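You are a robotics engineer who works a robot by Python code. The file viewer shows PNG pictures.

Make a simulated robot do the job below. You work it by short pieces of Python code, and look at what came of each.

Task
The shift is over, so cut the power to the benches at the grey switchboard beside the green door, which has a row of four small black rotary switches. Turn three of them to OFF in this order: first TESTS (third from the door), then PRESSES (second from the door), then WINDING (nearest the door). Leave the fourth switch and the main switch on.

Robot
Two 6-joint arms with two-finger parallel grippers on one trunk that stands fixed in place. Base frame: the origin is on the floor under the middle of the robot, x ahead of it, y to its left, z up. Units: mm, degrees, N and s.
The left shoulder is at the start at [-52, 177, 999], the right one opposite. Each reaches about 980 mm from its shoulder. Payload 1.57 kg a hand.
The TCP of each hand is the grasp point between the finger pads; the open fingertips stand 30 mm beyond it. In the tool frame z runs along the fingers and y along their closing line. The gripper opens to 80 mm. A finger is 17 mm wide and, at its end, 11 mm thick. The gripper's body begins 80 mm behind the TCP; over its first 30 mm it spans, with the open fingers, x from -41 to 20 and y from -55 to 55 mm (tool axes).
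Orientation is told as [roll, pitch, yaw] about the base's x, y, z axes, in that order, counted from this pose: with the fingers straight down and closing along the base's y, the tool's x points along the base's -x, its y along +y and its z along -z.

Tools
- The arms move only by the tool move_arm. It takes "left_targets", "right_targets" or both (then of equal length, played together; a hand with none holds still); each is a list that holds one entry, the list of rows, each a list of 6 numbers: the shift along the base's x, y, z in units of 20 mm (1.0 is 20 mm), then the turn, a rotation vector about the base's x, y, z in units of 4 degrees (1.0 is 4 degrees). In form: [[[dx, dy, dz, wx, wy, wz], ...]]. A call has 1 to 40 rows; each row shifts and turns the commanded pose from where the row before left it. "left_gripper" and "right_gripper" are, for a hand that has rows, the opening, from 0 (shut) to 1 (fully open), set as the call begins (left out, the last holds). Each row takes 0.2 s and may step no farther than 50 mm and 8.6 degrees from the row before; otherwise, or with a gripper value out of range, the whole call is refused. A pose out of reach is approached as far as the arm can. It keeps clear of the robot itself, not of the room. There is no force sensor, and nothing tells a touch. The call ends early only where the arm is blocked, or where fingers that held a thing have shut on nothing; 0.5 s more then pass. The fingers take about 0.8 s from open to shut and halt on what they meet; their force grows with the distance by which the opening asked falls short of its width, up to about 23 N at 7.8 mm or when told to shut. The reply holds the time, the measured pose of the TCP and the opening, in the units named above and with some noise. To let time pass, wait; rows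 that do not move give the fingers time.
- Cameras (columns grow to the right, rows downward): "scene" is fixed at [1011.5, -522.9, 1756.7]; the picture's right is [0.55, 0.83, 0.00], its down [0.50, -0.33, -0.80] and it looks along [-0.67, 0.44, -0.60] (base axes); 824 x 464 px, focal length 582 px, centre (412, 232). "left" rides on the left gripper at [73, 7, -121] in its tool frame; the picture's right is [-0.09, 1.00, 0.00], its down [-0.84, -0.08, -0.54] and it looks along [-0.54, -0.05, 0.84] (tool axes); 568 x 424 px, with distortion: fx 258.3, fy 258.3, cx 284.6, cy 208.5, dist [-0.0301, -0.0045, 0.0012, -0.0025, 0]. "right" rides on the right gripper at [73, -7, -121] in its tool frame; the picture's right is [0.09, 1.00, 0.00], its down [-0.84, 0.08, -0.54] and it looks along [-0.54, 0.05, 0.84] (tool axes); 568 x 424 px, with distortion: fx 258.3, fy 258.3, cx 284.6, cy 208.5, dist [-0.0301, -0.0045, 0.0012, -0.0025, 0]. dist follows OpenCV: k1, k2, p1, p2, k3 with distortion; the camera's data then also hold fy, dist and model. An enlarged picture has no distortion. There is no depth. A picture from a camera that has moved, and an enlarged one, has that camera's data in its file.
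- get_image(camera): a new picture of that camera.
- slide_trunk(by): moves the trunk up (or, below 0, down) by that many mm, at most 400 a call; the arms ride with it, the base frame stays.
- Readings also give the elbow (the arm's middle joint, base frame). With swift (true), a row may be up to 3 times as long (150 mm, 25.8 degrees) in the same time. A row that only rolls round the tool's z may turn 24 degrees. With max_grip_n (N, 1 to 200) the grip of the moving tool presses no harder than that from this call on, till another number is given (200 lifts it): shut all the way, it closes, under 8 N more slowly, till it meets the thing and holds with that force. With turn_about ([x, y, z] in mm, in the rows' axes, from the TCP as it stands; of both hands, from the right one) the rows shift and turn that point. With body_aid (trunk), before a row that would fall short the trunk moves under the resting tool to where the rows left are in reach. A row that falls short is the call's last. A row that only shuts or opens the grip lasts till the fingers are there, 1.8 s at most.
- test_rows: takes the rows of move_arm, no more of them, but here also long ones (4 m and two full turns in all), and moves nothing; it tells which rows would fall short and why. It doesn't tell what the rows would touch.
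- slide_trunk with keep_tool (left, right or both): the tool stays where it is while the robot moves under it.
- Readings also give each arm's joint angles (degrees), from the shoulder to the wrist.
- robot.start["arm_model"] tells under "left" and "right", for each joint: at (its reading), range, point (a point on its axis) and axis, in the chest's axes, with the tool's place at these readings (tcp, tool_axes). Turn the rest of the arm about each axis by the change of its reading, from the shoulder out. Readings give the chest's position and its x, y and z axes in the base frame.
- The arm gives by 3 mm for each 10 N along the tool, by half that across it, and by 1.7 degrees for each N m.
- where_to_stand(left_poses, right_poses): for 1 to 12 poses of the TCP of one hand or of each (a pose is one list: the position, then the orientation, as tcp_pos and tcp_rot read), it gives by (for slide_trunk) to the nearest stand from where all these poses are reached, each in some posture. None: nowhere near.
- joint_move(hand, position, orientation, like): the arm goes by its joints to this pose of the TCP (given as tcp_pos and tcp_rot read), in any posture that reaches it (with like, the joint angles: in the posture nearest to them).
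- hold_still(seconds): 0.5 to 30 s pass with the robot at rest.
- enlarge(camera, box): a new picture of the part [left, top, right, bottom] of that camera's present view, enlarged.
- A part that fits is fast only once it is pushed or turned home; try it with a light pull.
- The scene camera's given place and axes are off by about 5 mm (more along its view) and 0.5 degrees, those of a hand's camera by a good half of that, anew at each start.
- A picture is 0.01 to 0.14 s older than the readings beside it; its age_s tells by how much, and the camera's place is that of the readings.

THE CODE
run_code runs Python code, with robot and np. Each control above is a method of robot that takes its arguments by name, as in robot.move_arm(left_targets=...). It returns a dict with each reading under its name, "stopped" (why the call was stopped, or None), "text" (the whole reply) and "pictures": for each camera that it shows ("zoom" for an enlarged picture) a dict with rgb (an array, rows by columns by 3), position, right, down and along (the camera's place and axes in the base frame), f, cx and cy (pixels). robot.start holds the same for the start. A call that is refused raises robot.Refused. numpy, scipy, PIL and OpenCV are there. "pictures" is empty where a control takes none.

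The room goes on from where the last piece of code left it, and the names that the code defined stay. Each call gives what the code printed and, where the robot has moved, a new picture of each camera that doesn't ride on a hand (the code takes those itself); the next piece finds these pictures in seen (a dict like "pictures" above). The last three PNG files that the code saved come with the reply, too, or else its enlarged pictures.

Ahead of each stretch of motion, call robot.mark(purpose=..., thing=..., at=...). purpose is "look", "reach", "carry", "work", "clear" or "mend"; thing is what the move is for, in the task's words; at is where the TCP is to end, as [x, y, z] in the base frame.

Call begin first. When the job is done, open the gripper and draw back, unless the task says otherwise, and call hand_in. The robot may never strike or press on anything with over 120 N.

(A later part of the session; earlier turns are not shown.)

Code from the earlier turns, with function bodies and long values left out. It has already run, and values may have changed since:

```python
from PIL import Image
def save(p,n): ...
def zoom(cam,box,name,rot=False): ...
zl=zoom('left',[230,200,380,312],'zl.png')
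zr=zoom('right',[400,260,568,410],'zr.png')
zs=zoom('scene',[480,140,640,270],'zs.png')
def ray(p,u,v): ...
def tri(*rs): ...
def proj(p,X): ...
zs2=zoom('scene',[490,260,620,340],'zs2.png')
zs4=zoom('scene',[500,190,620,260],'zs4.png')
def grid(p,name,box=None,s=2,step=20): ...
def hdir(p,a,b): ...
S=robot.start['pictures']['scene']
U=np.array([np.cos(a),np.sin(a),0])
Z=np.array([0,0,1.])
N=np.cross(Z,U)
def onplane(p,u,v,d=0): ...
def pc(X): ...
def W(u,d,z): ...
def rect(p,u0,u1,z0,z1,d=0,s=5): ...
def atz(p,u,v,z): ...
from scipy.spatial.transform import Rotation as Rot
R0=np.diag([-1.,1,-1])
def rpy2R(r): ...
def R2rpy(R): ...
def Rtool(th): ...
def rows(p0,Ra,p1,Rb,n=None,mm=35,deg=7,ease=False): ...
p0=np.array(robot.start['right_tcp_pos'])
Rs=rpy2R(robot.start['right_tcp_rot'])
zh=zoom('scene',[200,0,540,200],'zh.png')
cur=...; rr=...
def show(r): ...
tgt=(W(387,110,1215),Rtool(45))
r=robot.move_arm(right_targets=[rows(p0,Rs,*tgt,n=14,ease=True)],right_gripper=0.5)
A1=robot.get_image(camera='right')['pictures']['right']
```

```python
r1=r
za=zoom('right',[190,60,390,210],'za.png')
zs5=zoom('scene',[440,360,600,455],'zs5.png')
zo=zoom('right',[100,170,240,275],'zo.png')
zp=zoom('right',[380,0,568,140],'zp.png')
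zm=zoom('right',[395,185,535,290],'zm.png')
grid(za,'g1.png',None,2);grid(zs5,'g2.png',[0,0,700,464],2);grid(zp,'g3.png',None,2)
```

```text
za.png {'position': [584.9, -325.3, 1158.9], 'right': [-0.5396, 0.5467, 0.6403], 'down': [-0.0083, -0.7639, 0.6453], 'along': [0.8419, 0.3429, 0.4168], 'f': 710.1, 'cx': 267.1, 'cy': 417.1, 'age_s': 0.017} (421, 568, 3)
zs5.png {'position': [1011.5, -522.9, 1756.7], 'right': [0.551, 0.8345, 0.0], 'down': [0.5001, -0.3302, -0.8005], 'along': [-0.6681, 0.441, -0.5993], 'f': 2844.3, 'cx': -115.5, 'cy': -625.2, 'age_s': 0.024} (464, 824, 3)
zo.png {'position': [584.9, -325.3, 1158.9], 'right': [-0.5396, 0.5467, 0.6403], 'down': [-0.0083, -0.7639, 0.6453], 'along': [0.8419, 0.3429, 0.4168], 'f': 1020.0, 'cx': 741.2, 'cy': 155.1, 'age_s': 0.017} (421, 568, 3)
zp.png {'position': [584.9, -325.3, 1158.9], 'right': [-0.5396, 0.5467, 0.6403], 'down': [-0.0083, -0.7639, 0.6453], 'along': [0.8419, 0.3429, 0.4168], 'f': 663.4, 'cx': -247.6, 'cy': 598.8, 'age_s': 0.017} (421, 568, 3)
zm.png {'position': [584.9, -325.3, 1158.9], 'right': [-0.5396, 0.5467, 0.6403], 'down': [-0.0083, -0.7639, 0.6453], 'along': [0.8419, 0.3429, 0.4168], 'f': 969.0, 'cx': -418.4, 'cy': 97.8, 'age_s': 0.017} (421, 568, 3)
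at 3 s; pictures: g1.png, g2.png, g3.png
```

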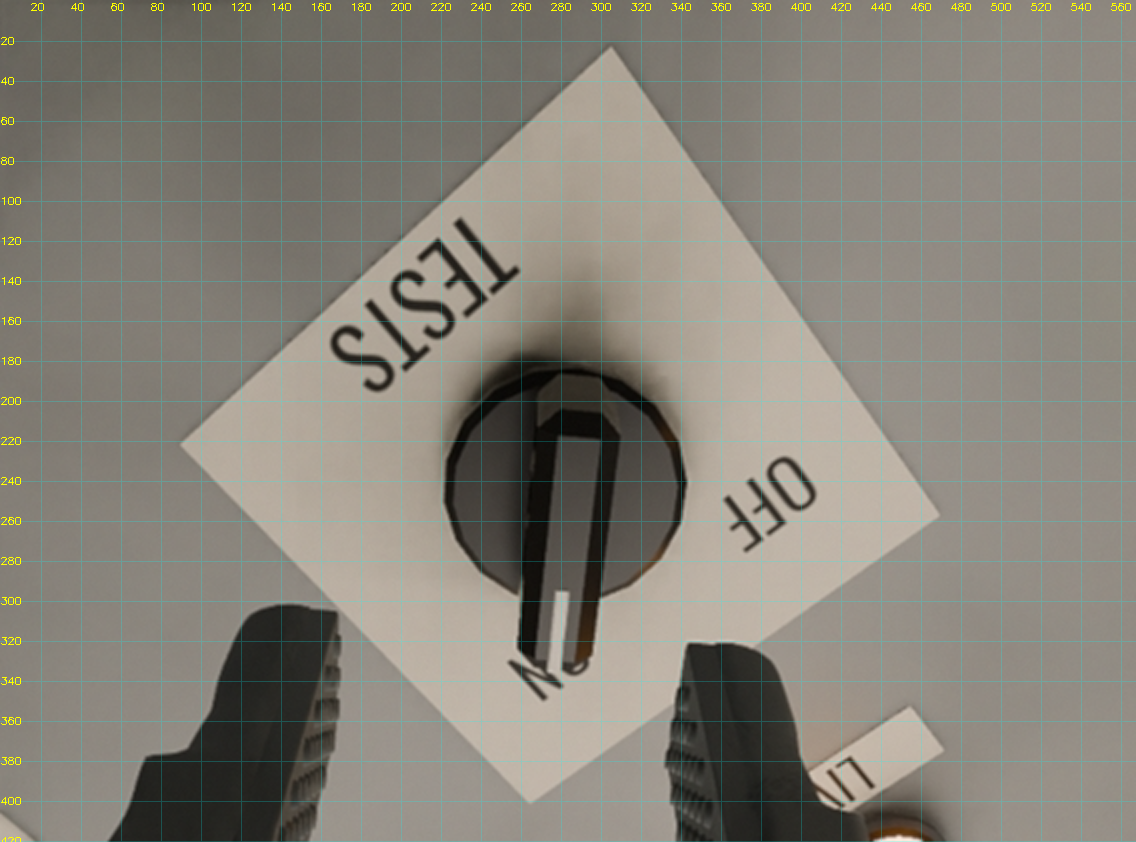

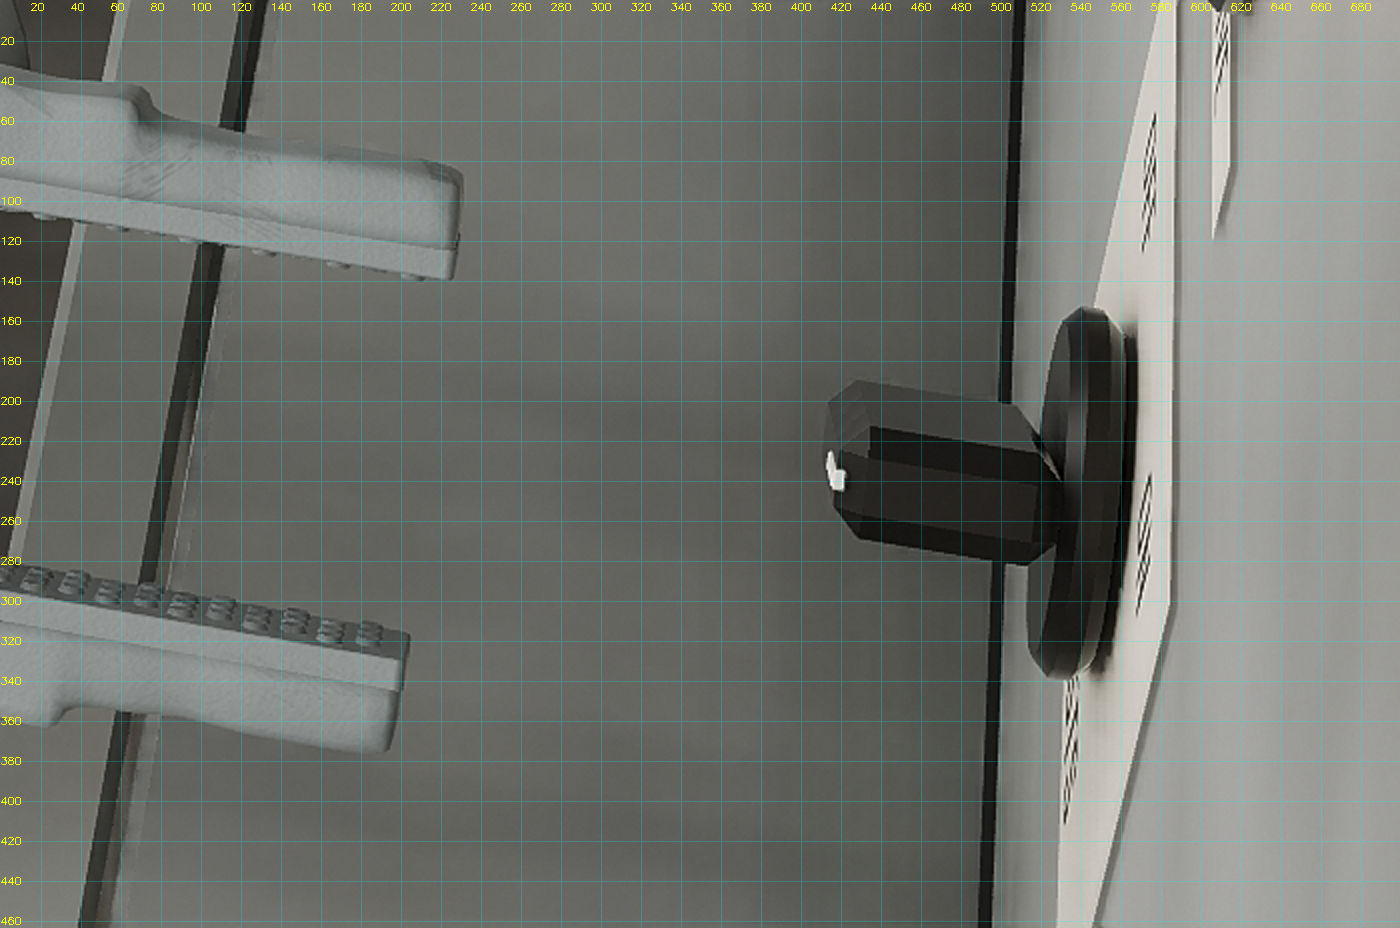

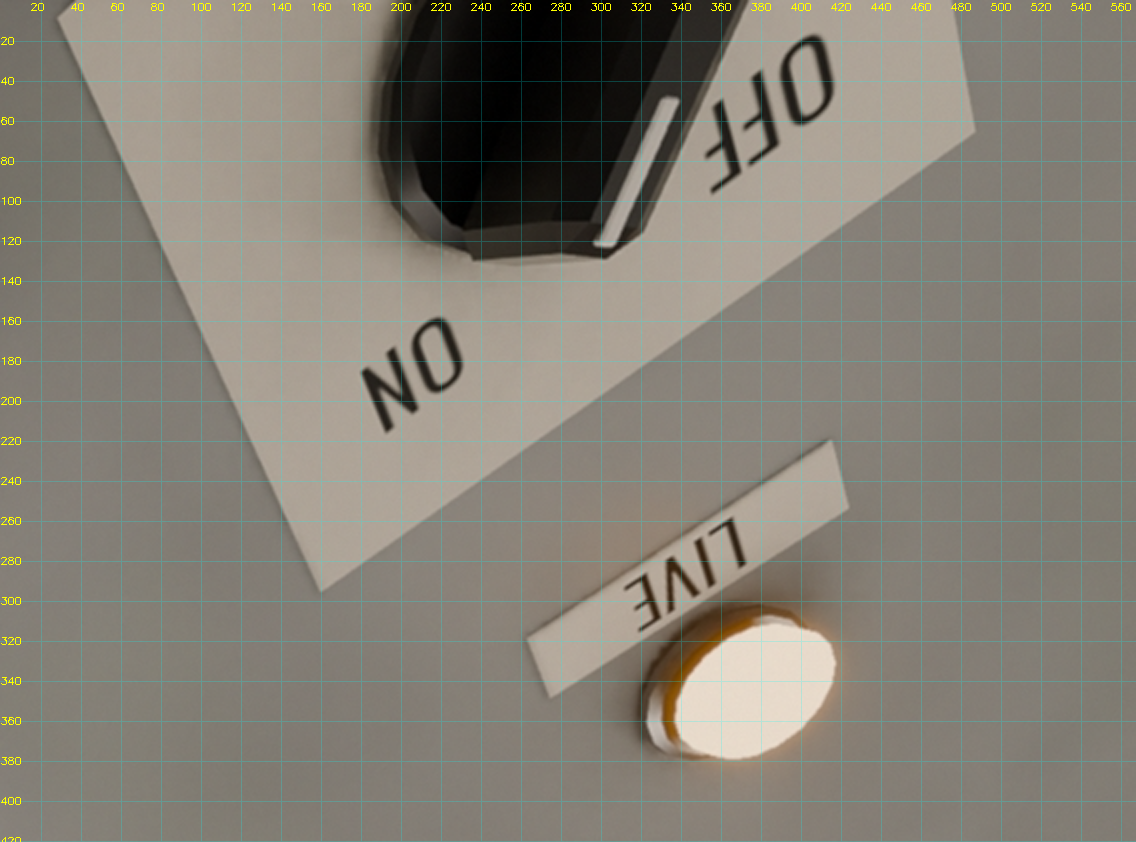

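```python
from scipy.optimize import least_squares
def tp(r,h,v): return np.array(r[h+'_tcp_pos'])+rpy2R(r[h+'_tcp_rot'])@np.array(v,float)
C={'BL':(-1,-1),'TL':(-1,1),'TR':(1,1),'BR':(1,-1)}
obs=[]
def add(cam,p,k,**pts):
    for n,q in pts.items(): obs.append((cam,p,(k,n),q,1.0 if cam!='scene' else 2.5))
add('right',za,2,BL=(305,22),TL=(469.5,257),TR=(264.5,401.5),BR=(89,221.5),mt=(276,335),mb=(281,295))
add('right',zp,1,TR=(159.5,295.5),TL=(487,65),BR=(28,8),mt=(302,122),mb=(335,48))
add('right',zr,0,BL=(295.5,42),TL=(418,177.5),TR=(236.5,237.5),BR=(153.7,101),mt=(240.5,139),mb=(247,117))
add('left',zl,0,BL=(372,127),TL=(416.5,323.5),mt=(202.5,299),mb=(218,260))
add('scene',zs5,2,TR=(585,301),mt=(417,239),mb=(414,230));add('scene',zs2,1,TR=(421,243),mt=(256,226));add('scene',zs4,0,TR=(395,198),mt=(235,211))
st=robot.start
for h,s,q in(('left',-1,(603,329)),('left',1,(705,295)),('right',-1,(157,439)),('right',1,(291,396))):
    obs.append(('scene',zh,tp(st,h,[0,s*45.5,30]),q,2.5))
obs.append(('scene',zs5,tp(r1,'right',[0,-20,30]),(202.5,322.5),3));obs.append(('scene',zs5,tp(r1,'right',[-7,20,30]),(226,139),3))
obs.append(('right',za,tp(r1,'right',[7.5,-20,30]),(168,305),3));obs.append(('right',za,tp(r1,'right',[7.5,20,30]),(343.5,321),3))
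CI={'right':0,'left':1,'scene':2}
def model(x,k,n):
    u0,sp,z0,d0,sl,hs,h,rt,rb=x[:9];u=u0+k*sp;z=z0;d=0
    if n in C: u+=C[n][0]*hs;z+=C[n][1]*hs
    elif n=='mt':u+=rt;z+=rt;d=h
    elif n=='mb':u+=rb;z+=rb;d=h
    return W(u,d+d0+sl*(u-200)/1000,z)
def fix(x,cam,p):
    e=x[9+6*CI[cam]:15+6*CI[cam]];M=np.column_stack([p['right'],p['down'],p['along']]);M2=M@Rot.from_rotvec(e[3:],degrees=True).as_matrix()
    q=dict(p);q.update(position=p['position']+M@e[:3],right=M2[:,0],down=M2[:,1],along=M2[:,2]);return q
def res(x):
    o=[(proj(fix(x,c,p),model(x,*w) if isinstance(w,tuple) else w)-q)/s for c,p,w,q,s in obs]
    return np.r_[np.concatenate(o),x[9:]/np.array([3,3,3,.3,.3,.3]*2+[5,5,8,.5,.5,.5])]
def solve():
    global X
    s=least_squares(res,np.r_[46,170,1218,0,0,45,34,13,4,np.zeros(18)]);X=s.x
    print(X[:9],'\n',np.sqrt(np.diag(np.linalg.inv(s.jac.T@s.jac)))[:9],'\n',X[9:].reshape(3,6));print(s.fun[:-18].reshape(-1,2).T)
    for k in range(3):print(k,pc(model(X,k,'c')))
solve()
```

```text
[  40.11  170.19 1219.86    6.98   -5.42   45.08   31.73   14.24    4.47] 
 [0.7  0.24 0.54 0.45 1.95 0.09 0.23 0.13 0.12] 
 [[ 3.99 -1.46 -7.58  0.22 -0.11 -0.2 ]
 [-0.52  0.67  0.28 -0.13 -0.07 -0.21]
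 [-4.84  2.47 -3.24 -0.52 -0.08  0.25]]
[[-0.22  0.06 -0.05  0.3   0.44  0.    0.13 -0.1  -0.54  0.68 -0.11 -0.65
   0.11 -0.37 -0.1  -0.34  0.13 -0.18 -0.13 -1.57  1.88  0.21 -0.18  0.05
   0.46  0.22  0.38 -0.04 -0.67 -1.23  0.83  0.34 -0.38 -0.94  1.57 -1.19]
 [ 0.29 -0.01  0.12  0.16  0.87 -0.41 -0.05 -0.32  0.02 -0.77  0.19  0.07
   0.03 -0.02  0.22  0.1   0.03 -0.37 -0.6   0.15  0.9   0.26  0.44  0.13
  -0.66 -0.03 -0.45  0.2   0.62  0.75 -0.09 -0.18 -1.17  1.    0.04 -0.38]]
0 [  40.11    7.85 1219.86]
1 [ 210.3     6.93 1219.86]
2 [ 380.49    6.   1219.86]
at 3 s; pictures: none, as the robot has not moved
```

```python
def knob(k,d): return model(X,k,'c')-N*d
def here(r): return np.array(r['right_tcp_pos']),rpy2R(r['right_tcp_rot'])
g=knob(2,41.5)
robot.mark(purpose='reach',thing='TESTS switch',at=g.tolist())
r=robot.move_arm(right_targets=[rows(here(r1)[0],Rtool(45),g,Rtool(45),n=4,ease=True)]);r2=r
show(r)
za2=zoom('right',[190,100,390,250],'za.png')
zs6=zoom('scene',[440,360,600,455],'zs5.png')
print(proj(fix(X,'right',za2),model(X,2,'mt')),proj(fix(X,'right',za2),model(X,2,'mb')))
```

```text
stopped None t 4.6 pc [ 380.81   47.71 1220.7 ] open 40.0 joints [18.6, 40.3, 0.0, 81.9, 96.3, 63.4, -53.2]
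 roll 45.2 tilt [ 0.2 -0. ] left [ -78.82  150.2  1329.9 ] chest [-82.2, -0.8, 1003.9]
za.png {'position': [624.0, -277.2, 1162.9], 'right': [-0.5376, 0.548, 0.6409], 'down': [-0.0102, -0.7641, 0.645], 'along': [0.8431, 0.3402, 0.4164], 'f': 716.0, 'cx': 267.4, 'cy': 305.4, 'age_s': 0.02} (421, 568, 3)
zs5.png {'position': [1011.5, -522.9, 1756.7], 'right': [0.551, 0.8345, 0.0], 'down': [0.5001, -0.3302, -0.8005], 'along': [-0.6681, 0.441, -0.5993], 'f': 2844.3, 'cx': -115.5, 'cy': -625.2, 'age_s': 0.028} (464, 824, 3)
[247.65 342.  ] [252.31 292.77]
at 5 s; pictures: scene, za.png, zs5.png
```

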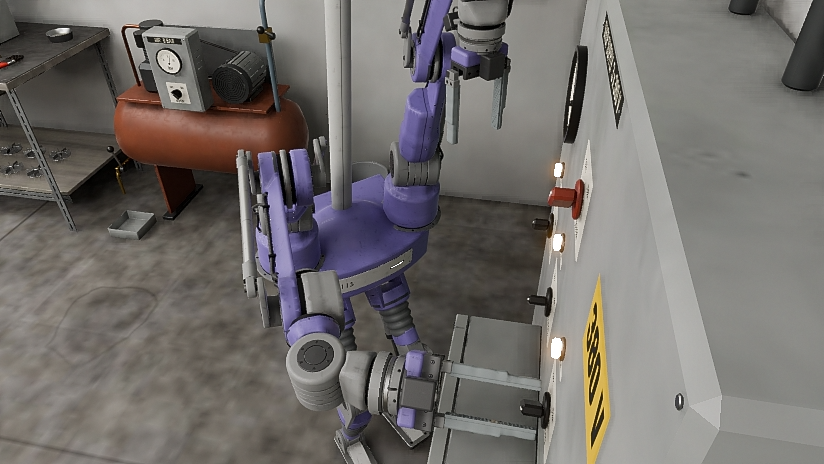

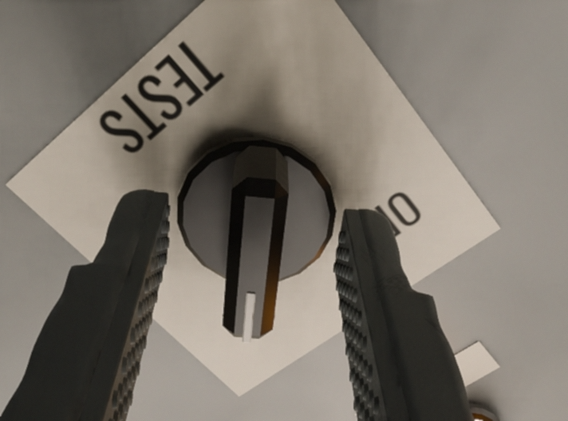

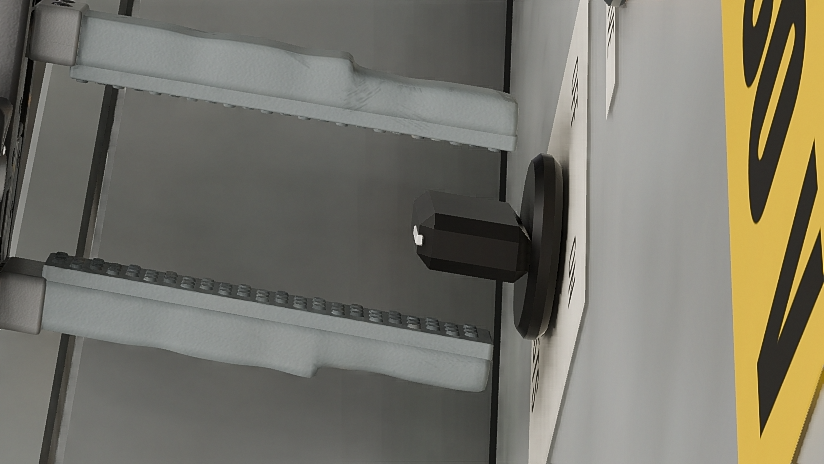

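```python
def turn(name,g):
    robot.mark(purpose='work',thing=name+' switch',at=g.tolist())
    r=robot.move_arm(right_targets=[[[0.]*6]],right_gripper=0.0);show(r)
    assert 6<r['right_opening']<16
    try: r=robot.move_arm(right_targets=[rows(g,Rtool(45),g,Rtool(-45),n=9,ease=True)])
    except robot.Refused as e:
        print(e); r=robot.move_arm(right_targets=[rows(g,Rtool(45),g,Rtool(-45),n=12,ease=True)])
    show(r);return r
def look(k,name='g1.png'):
    A=robot.get_image(camera='right')['pictures']['right'];save(A,'a.png')
    z=robot.enlarge(camera='right',box=[170,80,400,260])['pictures']['zoom']
    c=pc(model(X,k,'c'));q=fix(X,'right',z)
    Image.fromarray(np.hstack([rect(q,c[0]-55,c[0]+55,1165,1275,d=c[1]),rect(q,c[0]-55,c[0]+55,1165,1275,d=c[1]+X[6])])).save(name)
    return A,z
r=turn('TESTS',g);A,z=look(2)
```

```text
stopped None t 5.3 pc [ 380.3    46.09 1220.2 ] open 11.9 joints [18.5, 40.5, 0.0, 81.8, 96.5, 63.5, -53.4]
 roll 45.0 tilt [-0.11  0.21] left [ -78.82  150.06 1329.8 ] chest [-82.1, -0.7, 1003.9]
stopped None t 7.5 pc [ 379.8    46.02 1220.2 ] open 12.0 joints [18.6, 40.9, 0.0, 81.5, 96.3, 64.2, -143.4]
 roll -45.1 tilt [-0.56  0.14] left [ -79.1   149.92 1329.9 ] chest [-82.2, -0.5, 1003.9]
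at 7 s; pictures: scene, a.png, g1.png
```

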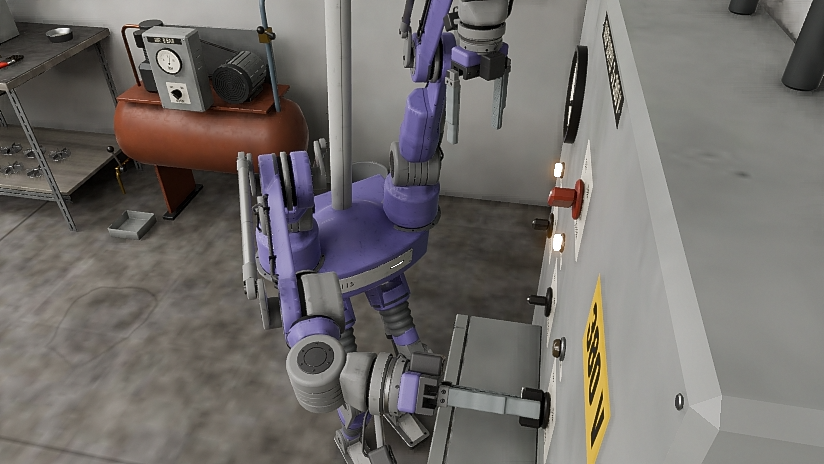

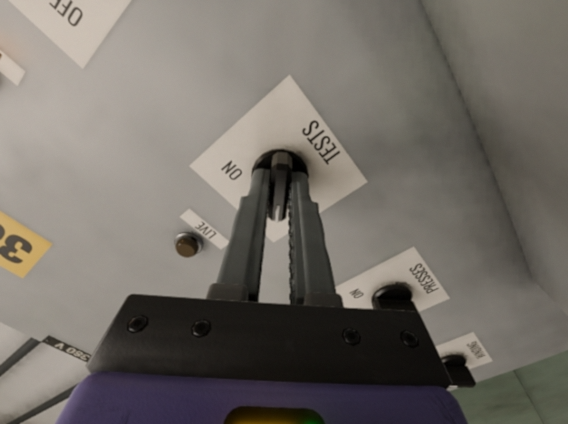

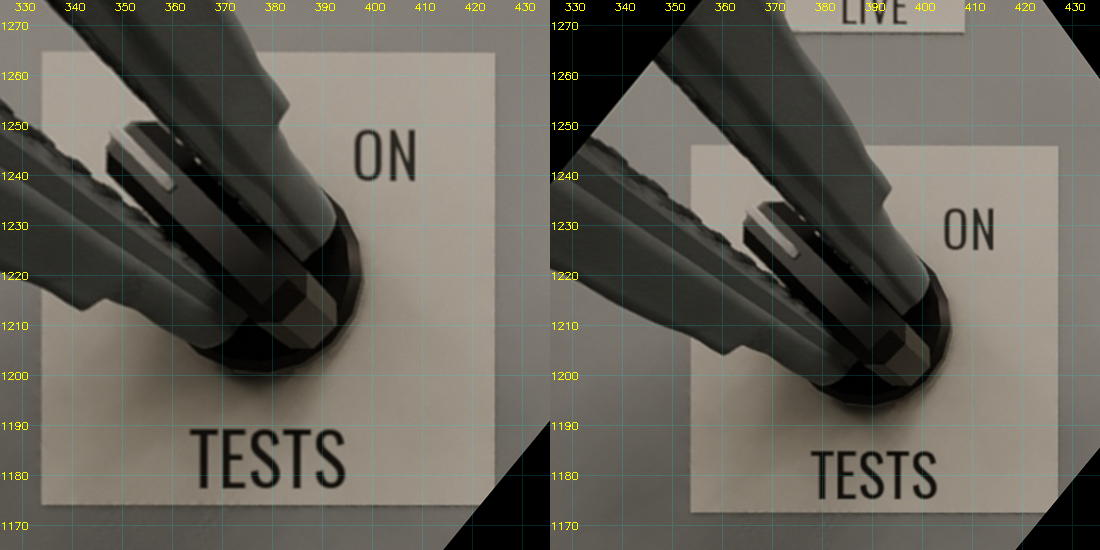

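```python
def path(poses):
    o=[]
    for a_,b_ in zip(poses[:-1],poses[1:]): o+=rows(*a_,*b_,n=1)
    return o
def release(name,k,d=76):
    robot.mark(purpose='clear',thing=name+' switch',at=knob(k,d).tolist())
    r=robot.move_arm(right_targets=[[[0.]*6]+rows(knob(k,41.5),Rtool(-45),knob(k,d),Rtool(-45),n=2)],right_gripper=0.5);show(r);return r
def nextrows(k):
    ps=[];n=12
    for i in range(n+1):
        f=i/n;s=f*f*(3-2*f)
        ps.append((knob(k-s,76+10*np.sin(np.pi*f)),Rtool(-45+90*min(1,i/11))))
    ps+=[(knob(k-1,d),Rtool(45)) for d in(62,49,41.5)]
    return path(ps)
print(robot.test_rows(right_targets=[rows(knob(2,41.5),Rtool(-45),knob(2,76),Rtool(-45),n=2)+nextrows(2)])['text'])
r=release('TESTS',2);A,z=look(2,'g2.png')
assert r['stopped'] is None and r['right_opening']>35
g=knob(1,41.5)
robot.mark(purpose='reach',thing='PRESSES switch',at=g.tolist())
r=robot.move_arm(right_targets=[nextrows(2)]);show(r);print(pc(g));A,z=look(1)
```

```text
every row is in reach
stopped None t 8.7 pc [ 381.18   81.65 1220.3 ] open 39.9 joints [21.4, 37.0, 0.0, 84.8, 96.3, 66.4, -143.2]
 roll -45.0 tilt [0.01 0.21] left [ -78.89  150.27 1329.9 ] chest [-82.2, -0.8, 1003.9]
stopped None t 12.2 pc [ 210.47   49.11 1219.2 ] open 39.9 joints [9.5, 12.9, 0.0, 98.1, 96.9, 54.3, -54.4]
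 roll 45.3 tilt [ 0.37 -0.07] left [ -78.89  150.13 1329.9 ] chest [-82.2, -0.8, 1003.9]
[ 210.3    48.43 1219.86]
at 12 s; pictures: scene, g2.png, a.png, g1.png
```

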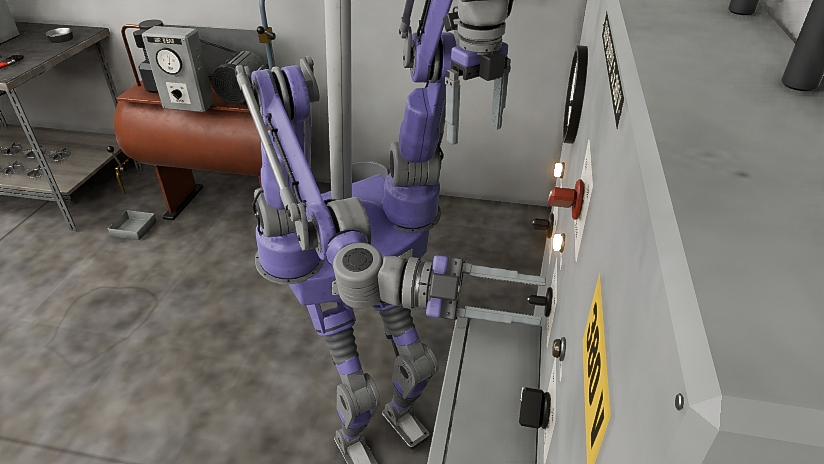

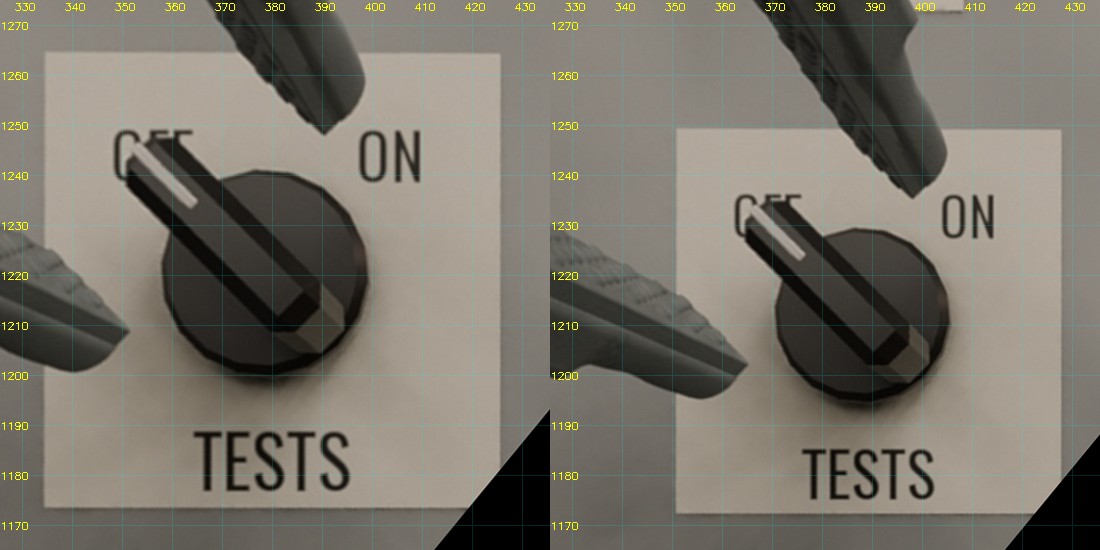

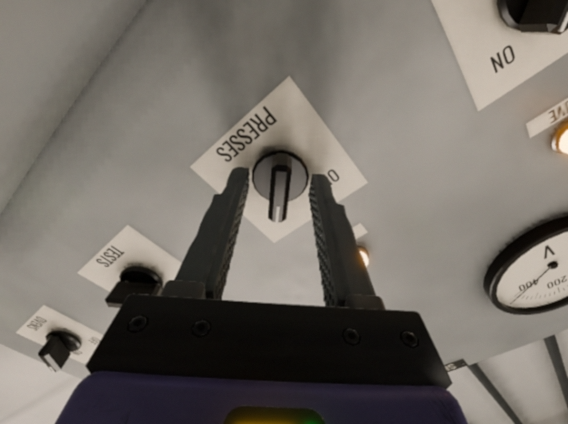

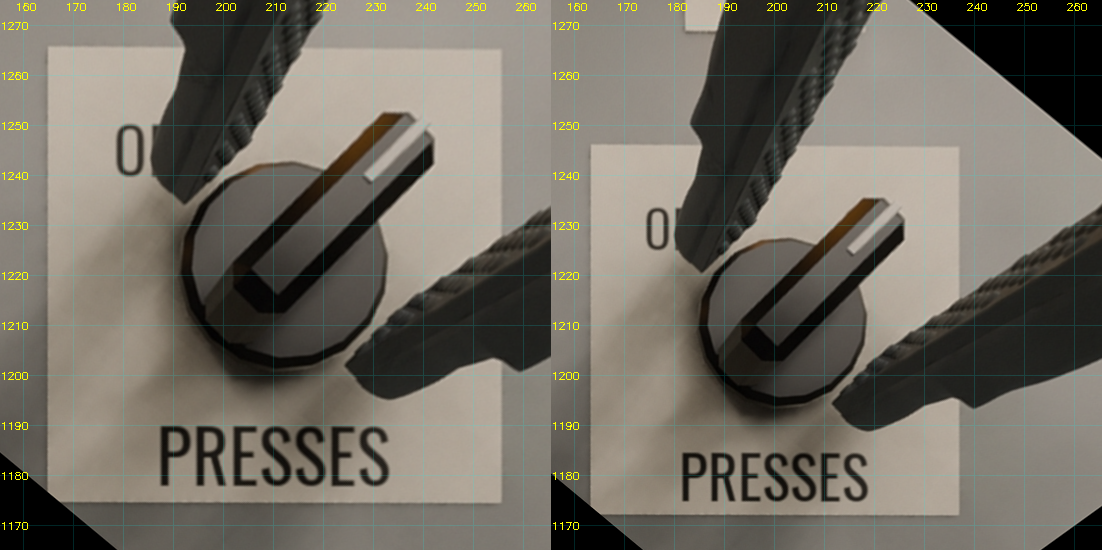

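```python
r=turn('PRESSES',g);A,z=look(1)
print(robot.test_rows(right_targets=[rows(knob(1,41.5),Rtool(-45),knob(1,76),Rtool(-45),n=2)+nextrows(1)+rows(g,Rtool(45),g,Rtool(-45),n=9)])['text'])
print('nearest left fingertip',pc(tp(r,'left',[-8.5,-51,30])))
```

```text
stopped None t 12.9 pc [ 210.47   49.11 1219.2 ] open 11.8 joints [9.5, 13.0, 0.0, 98.2, 97.1, 54.6, -54.6]
 roll 44.9 tilt [0.02 0.28] left [ -78.82  150.2  1329.9 ] chest [-82.1, -0.8, 1003.9]
stopped None t 15.0 pc [ 211.03   49.11 1219.2 ] open 11.8 joints [9.7, 13.4, 0.0, 98.1, 97.0, 55.2, -144.3]
 roll -44.7 tilt [-0.56  0.14] left [ -78.53  150.48 1329.9 ] chest [-82.1, -1.1, 1003.9]
every row is in reach
nearest left fingertip [ -36.25  180.31 1299.97]
at 15 s; pictures: scene, a.png, g1.png
```

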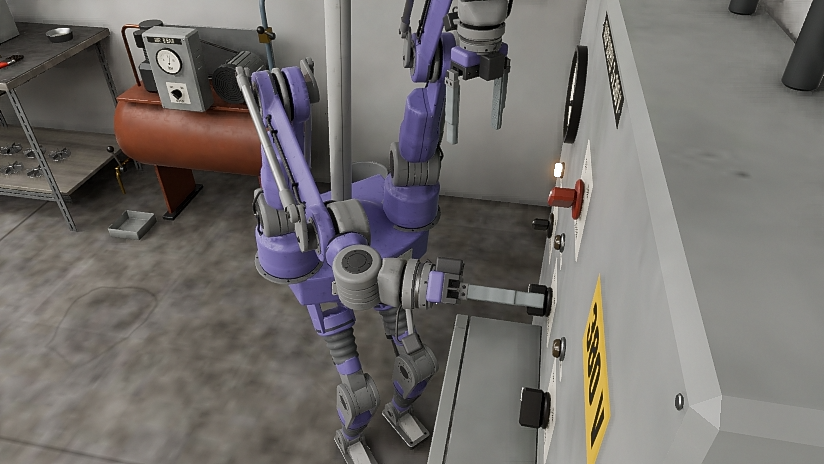

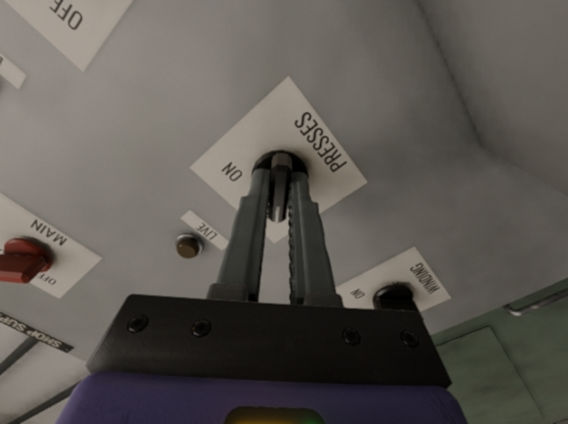

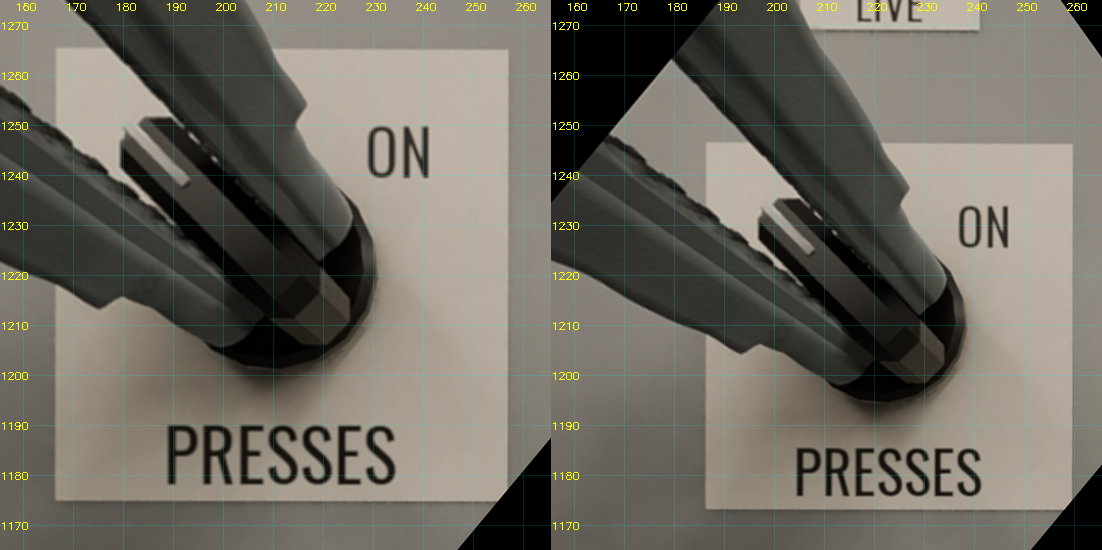

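```python
r=release('PRESSES',1);A,z=look(1,'g2.png')
assert r['stopped'] is None and r['right_opening']>35
g=knob(0,41.5)
robot.mark(purpose='reach',thing='WINDING switch',at=g.tolist())
r=robot.move_arm(right_targets=[nextrows(1)]);show(r);print(pc(g));A,z=look(0)
```

```text
stopped None t 16.7 pc [ 208.43   81.09 1220.  ] open 40.0 joints [12.7, 9.9, 0.0, 99.5, 96.8, 57.7, -144.0]
 roll -44.8 tilt [0.04 0.14] left [ -78.82  149.92 1329.8 ] chest [-82.0, -0.7, 1003.9]
stopped None t 20.0 pc [  41.32   48.88 1221.2 ] open 40.0 joints [-6.2, -7.2, 0.0, 102.1, 98.9, 38.9, -57.6]
 roll 44.8 tilt [ 0.17 -0.07] left [ -78.82  150.06 1329.8 ] chest [-82.1, -0.8, 1003.9]
[  40.11   49.35 1219.86]
at 20 s; pictures: scene, g2.png, a.png, g1.png
```

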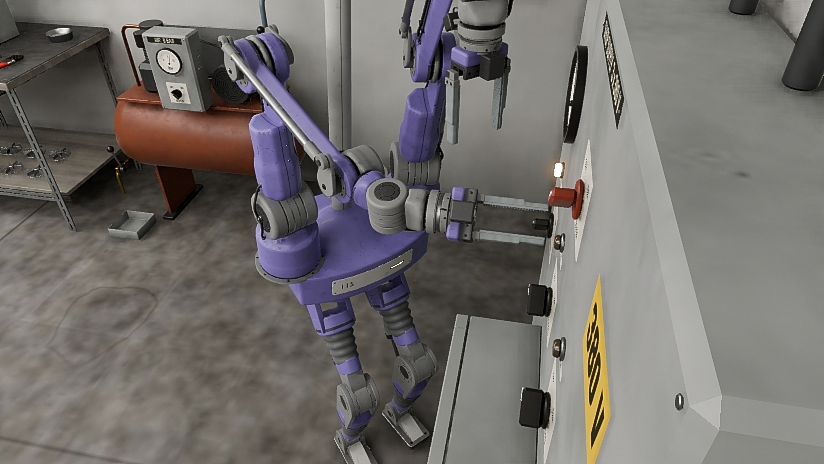

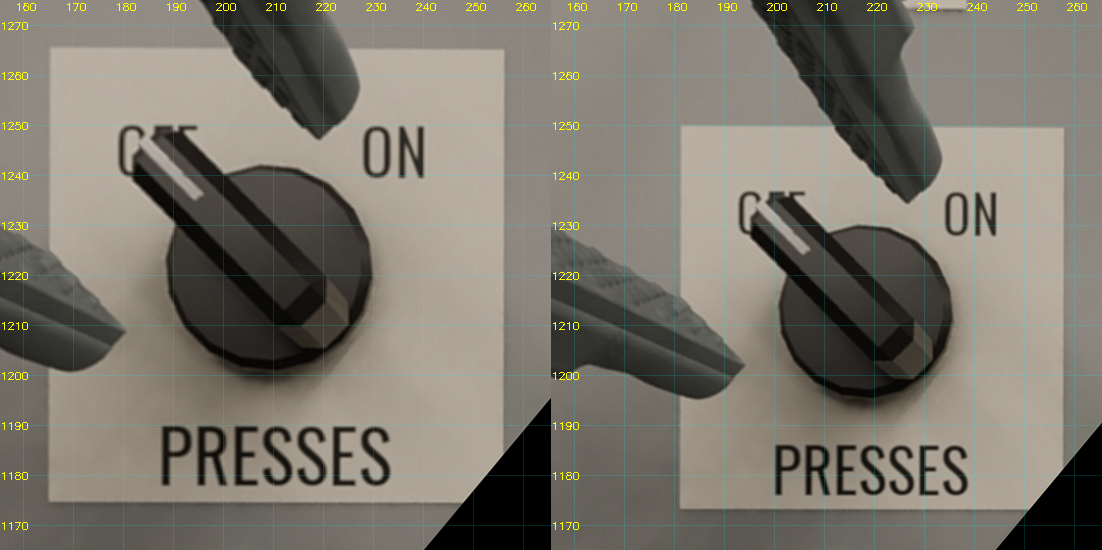

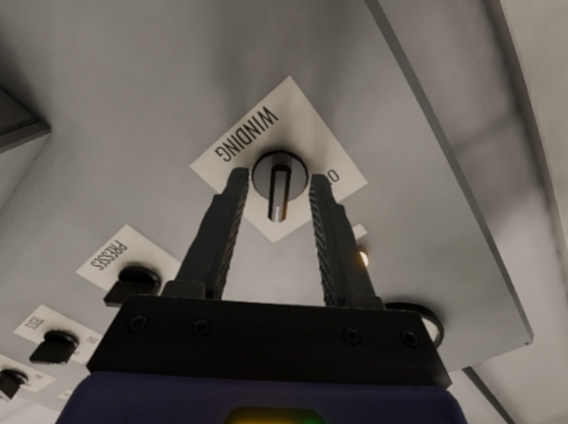

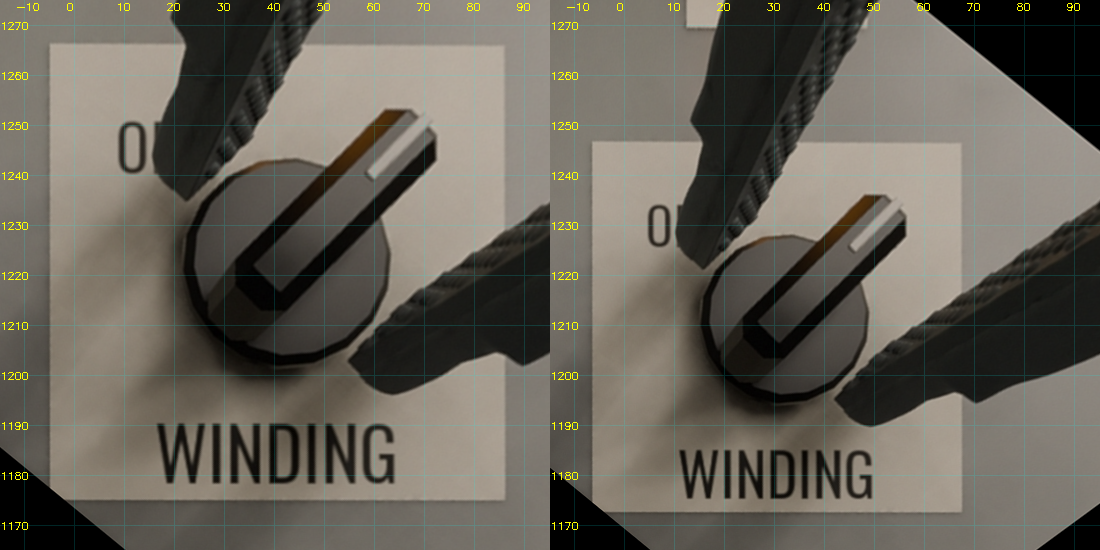

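```python
r=turn('WINDING',g);A,z=look(0)
out=[(knob(0,d)+U*u,Rtool(-45)) for d,u in((41.5,0),(56,0),(82,0),(114,10),(146,28),(170,46),(180,55))]
print(robot.test_rows(right_targets=[path(out)])['text'])
```

```text
stopped None t 20.8 pc [  40.41   49.8  1221.2 ] open 11.8 joints [-6.0, -7.1, 0.0, 102.2, 98.9, 39.2, -57.6]
 roll 44.9 tilt [0.03 0.07] left [ -78.68  150.2  1329.9 ] chest [-82.1, -0.9, 1003.9]
stopped None t 22.9 pc [  40.27   49.81 1221.2 ] open 11.8 joints [-5.9, -6.9, 0.0, 102.3, 99.0, 39.7, -147.5]
 roll -45.0 tilt [-0.39  0.21] left [ -78.53  150.48 1329.9 ] chest [-82.2, -1.1, 1003.9]
every row is in reach
at 23 s; pictures: scene, a.png, g1.png
```

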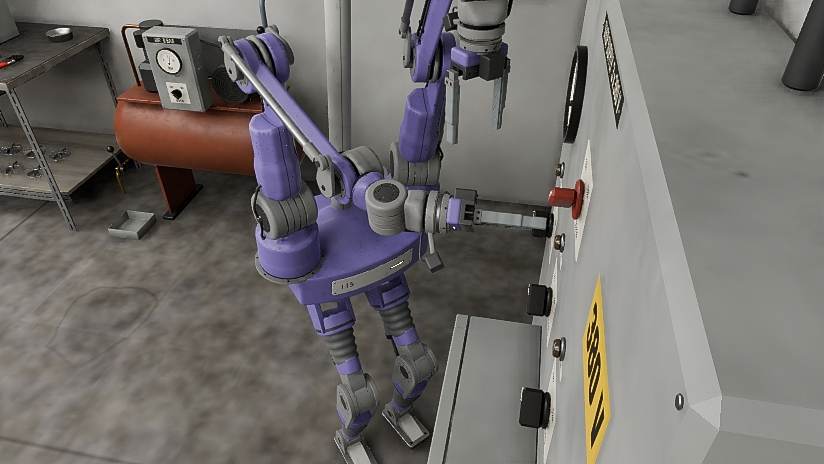

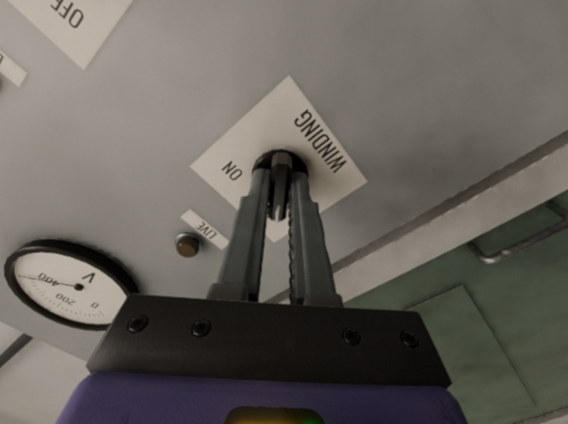

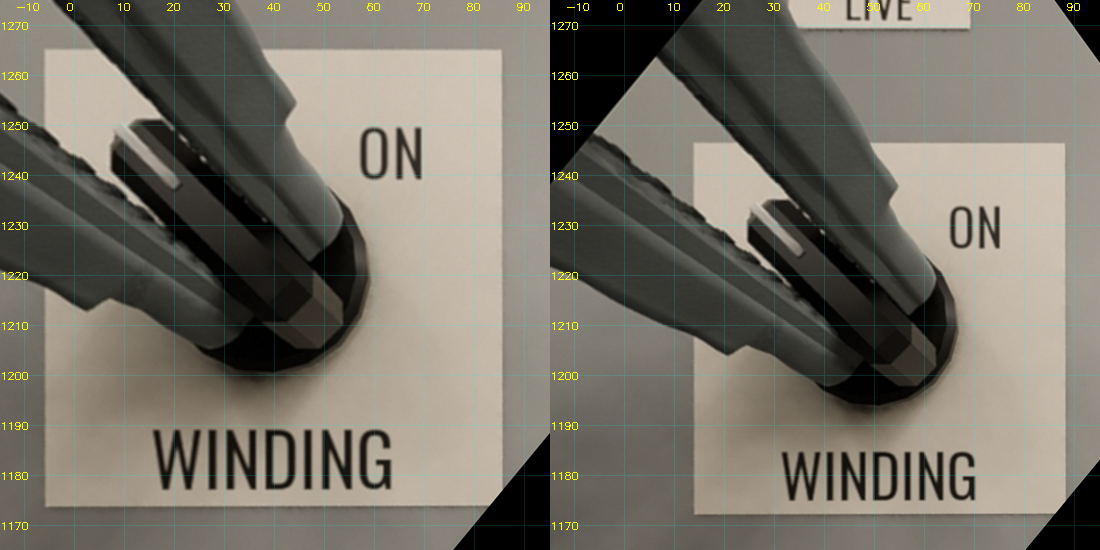

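```python
robot.mark(purpose='clear',thing='WINDING switch',at=out[-1][0].tolist())
r=robot.move_arm(right_targets=[[[0.]*6]+path(out)],right_gripper=1.0);show(r)
A=robot.get_image(camera='right')['pictures']['right'];save(A,'a.png')
Image.fromarray(rect(fix(X,'right',A),-60,460,1130,1600,d=7,s=2)).save('g1.png')
zf=zoom('scene',[480,140,640,270],'zs.png')
print('main switch, change since start',np.abs(zf['rgb'][165:245,370:500].astype(float)-zs['rgb'][165:245,370:500]).mean())
```

```text
stopped None t 25.4 pc [  95.18  186.53 1220.  ] open 79.4 joints [17.5, -14.9, 0.0, 102.0, 96.4, 62.6, -143.6]
 roll -45.2 tilt [-0.06  0.14] left [ -78.82  150.2  1329.9 ] chest [-82.2, -0.8, 1003.9]
zs.png {'position': [1011.5, -522.9, 1756.7], 'right': [0.551, 0.8345, 0.0], 'down': [0.5001, -0.3302, -0.8005], 'along': [-0.6681, 0.441, -0.5993], 'f': 2078.6, 'cx': -116.2, 'cy': 328.4, 'age_s': 0.029} (464, 824, 3)
main switch, change since start 2.432179487179487
at 25 s; pictures: scene, a.png, g1.png, zs.png
```

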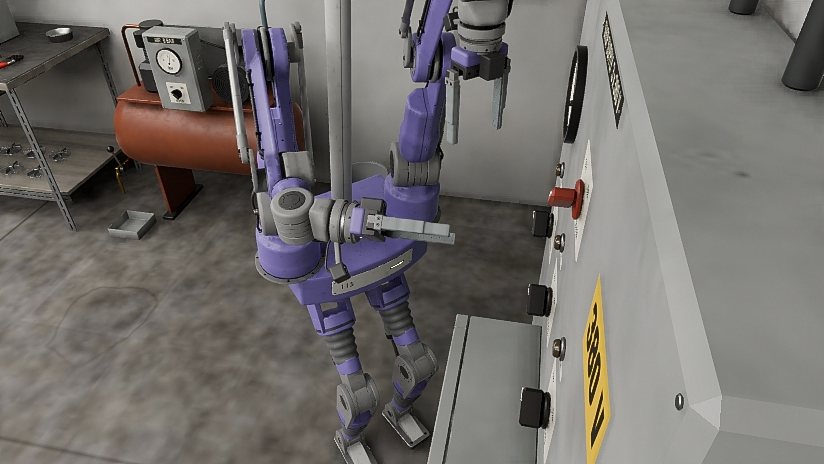

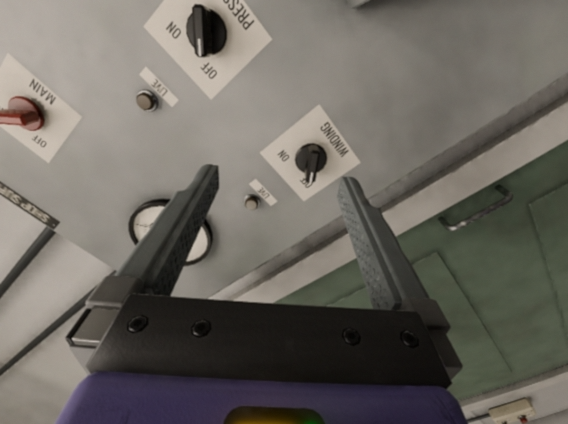

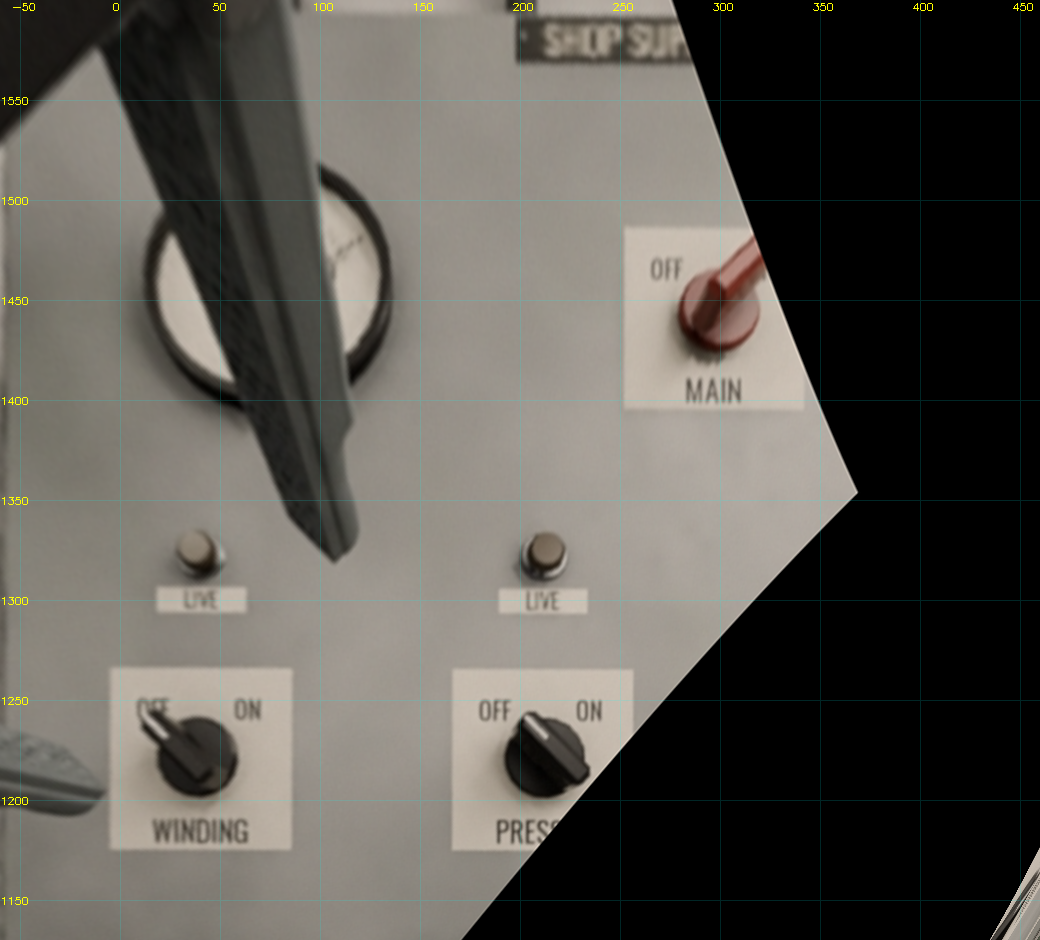

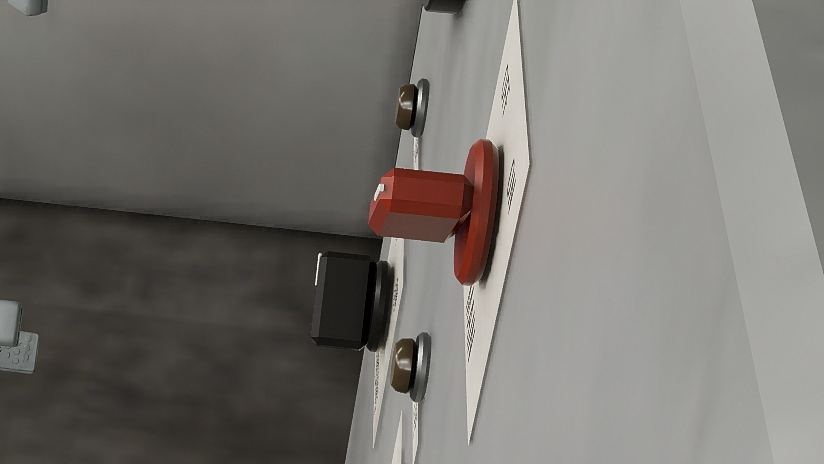

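Request:
hand_in()

```text
Handed in.
```

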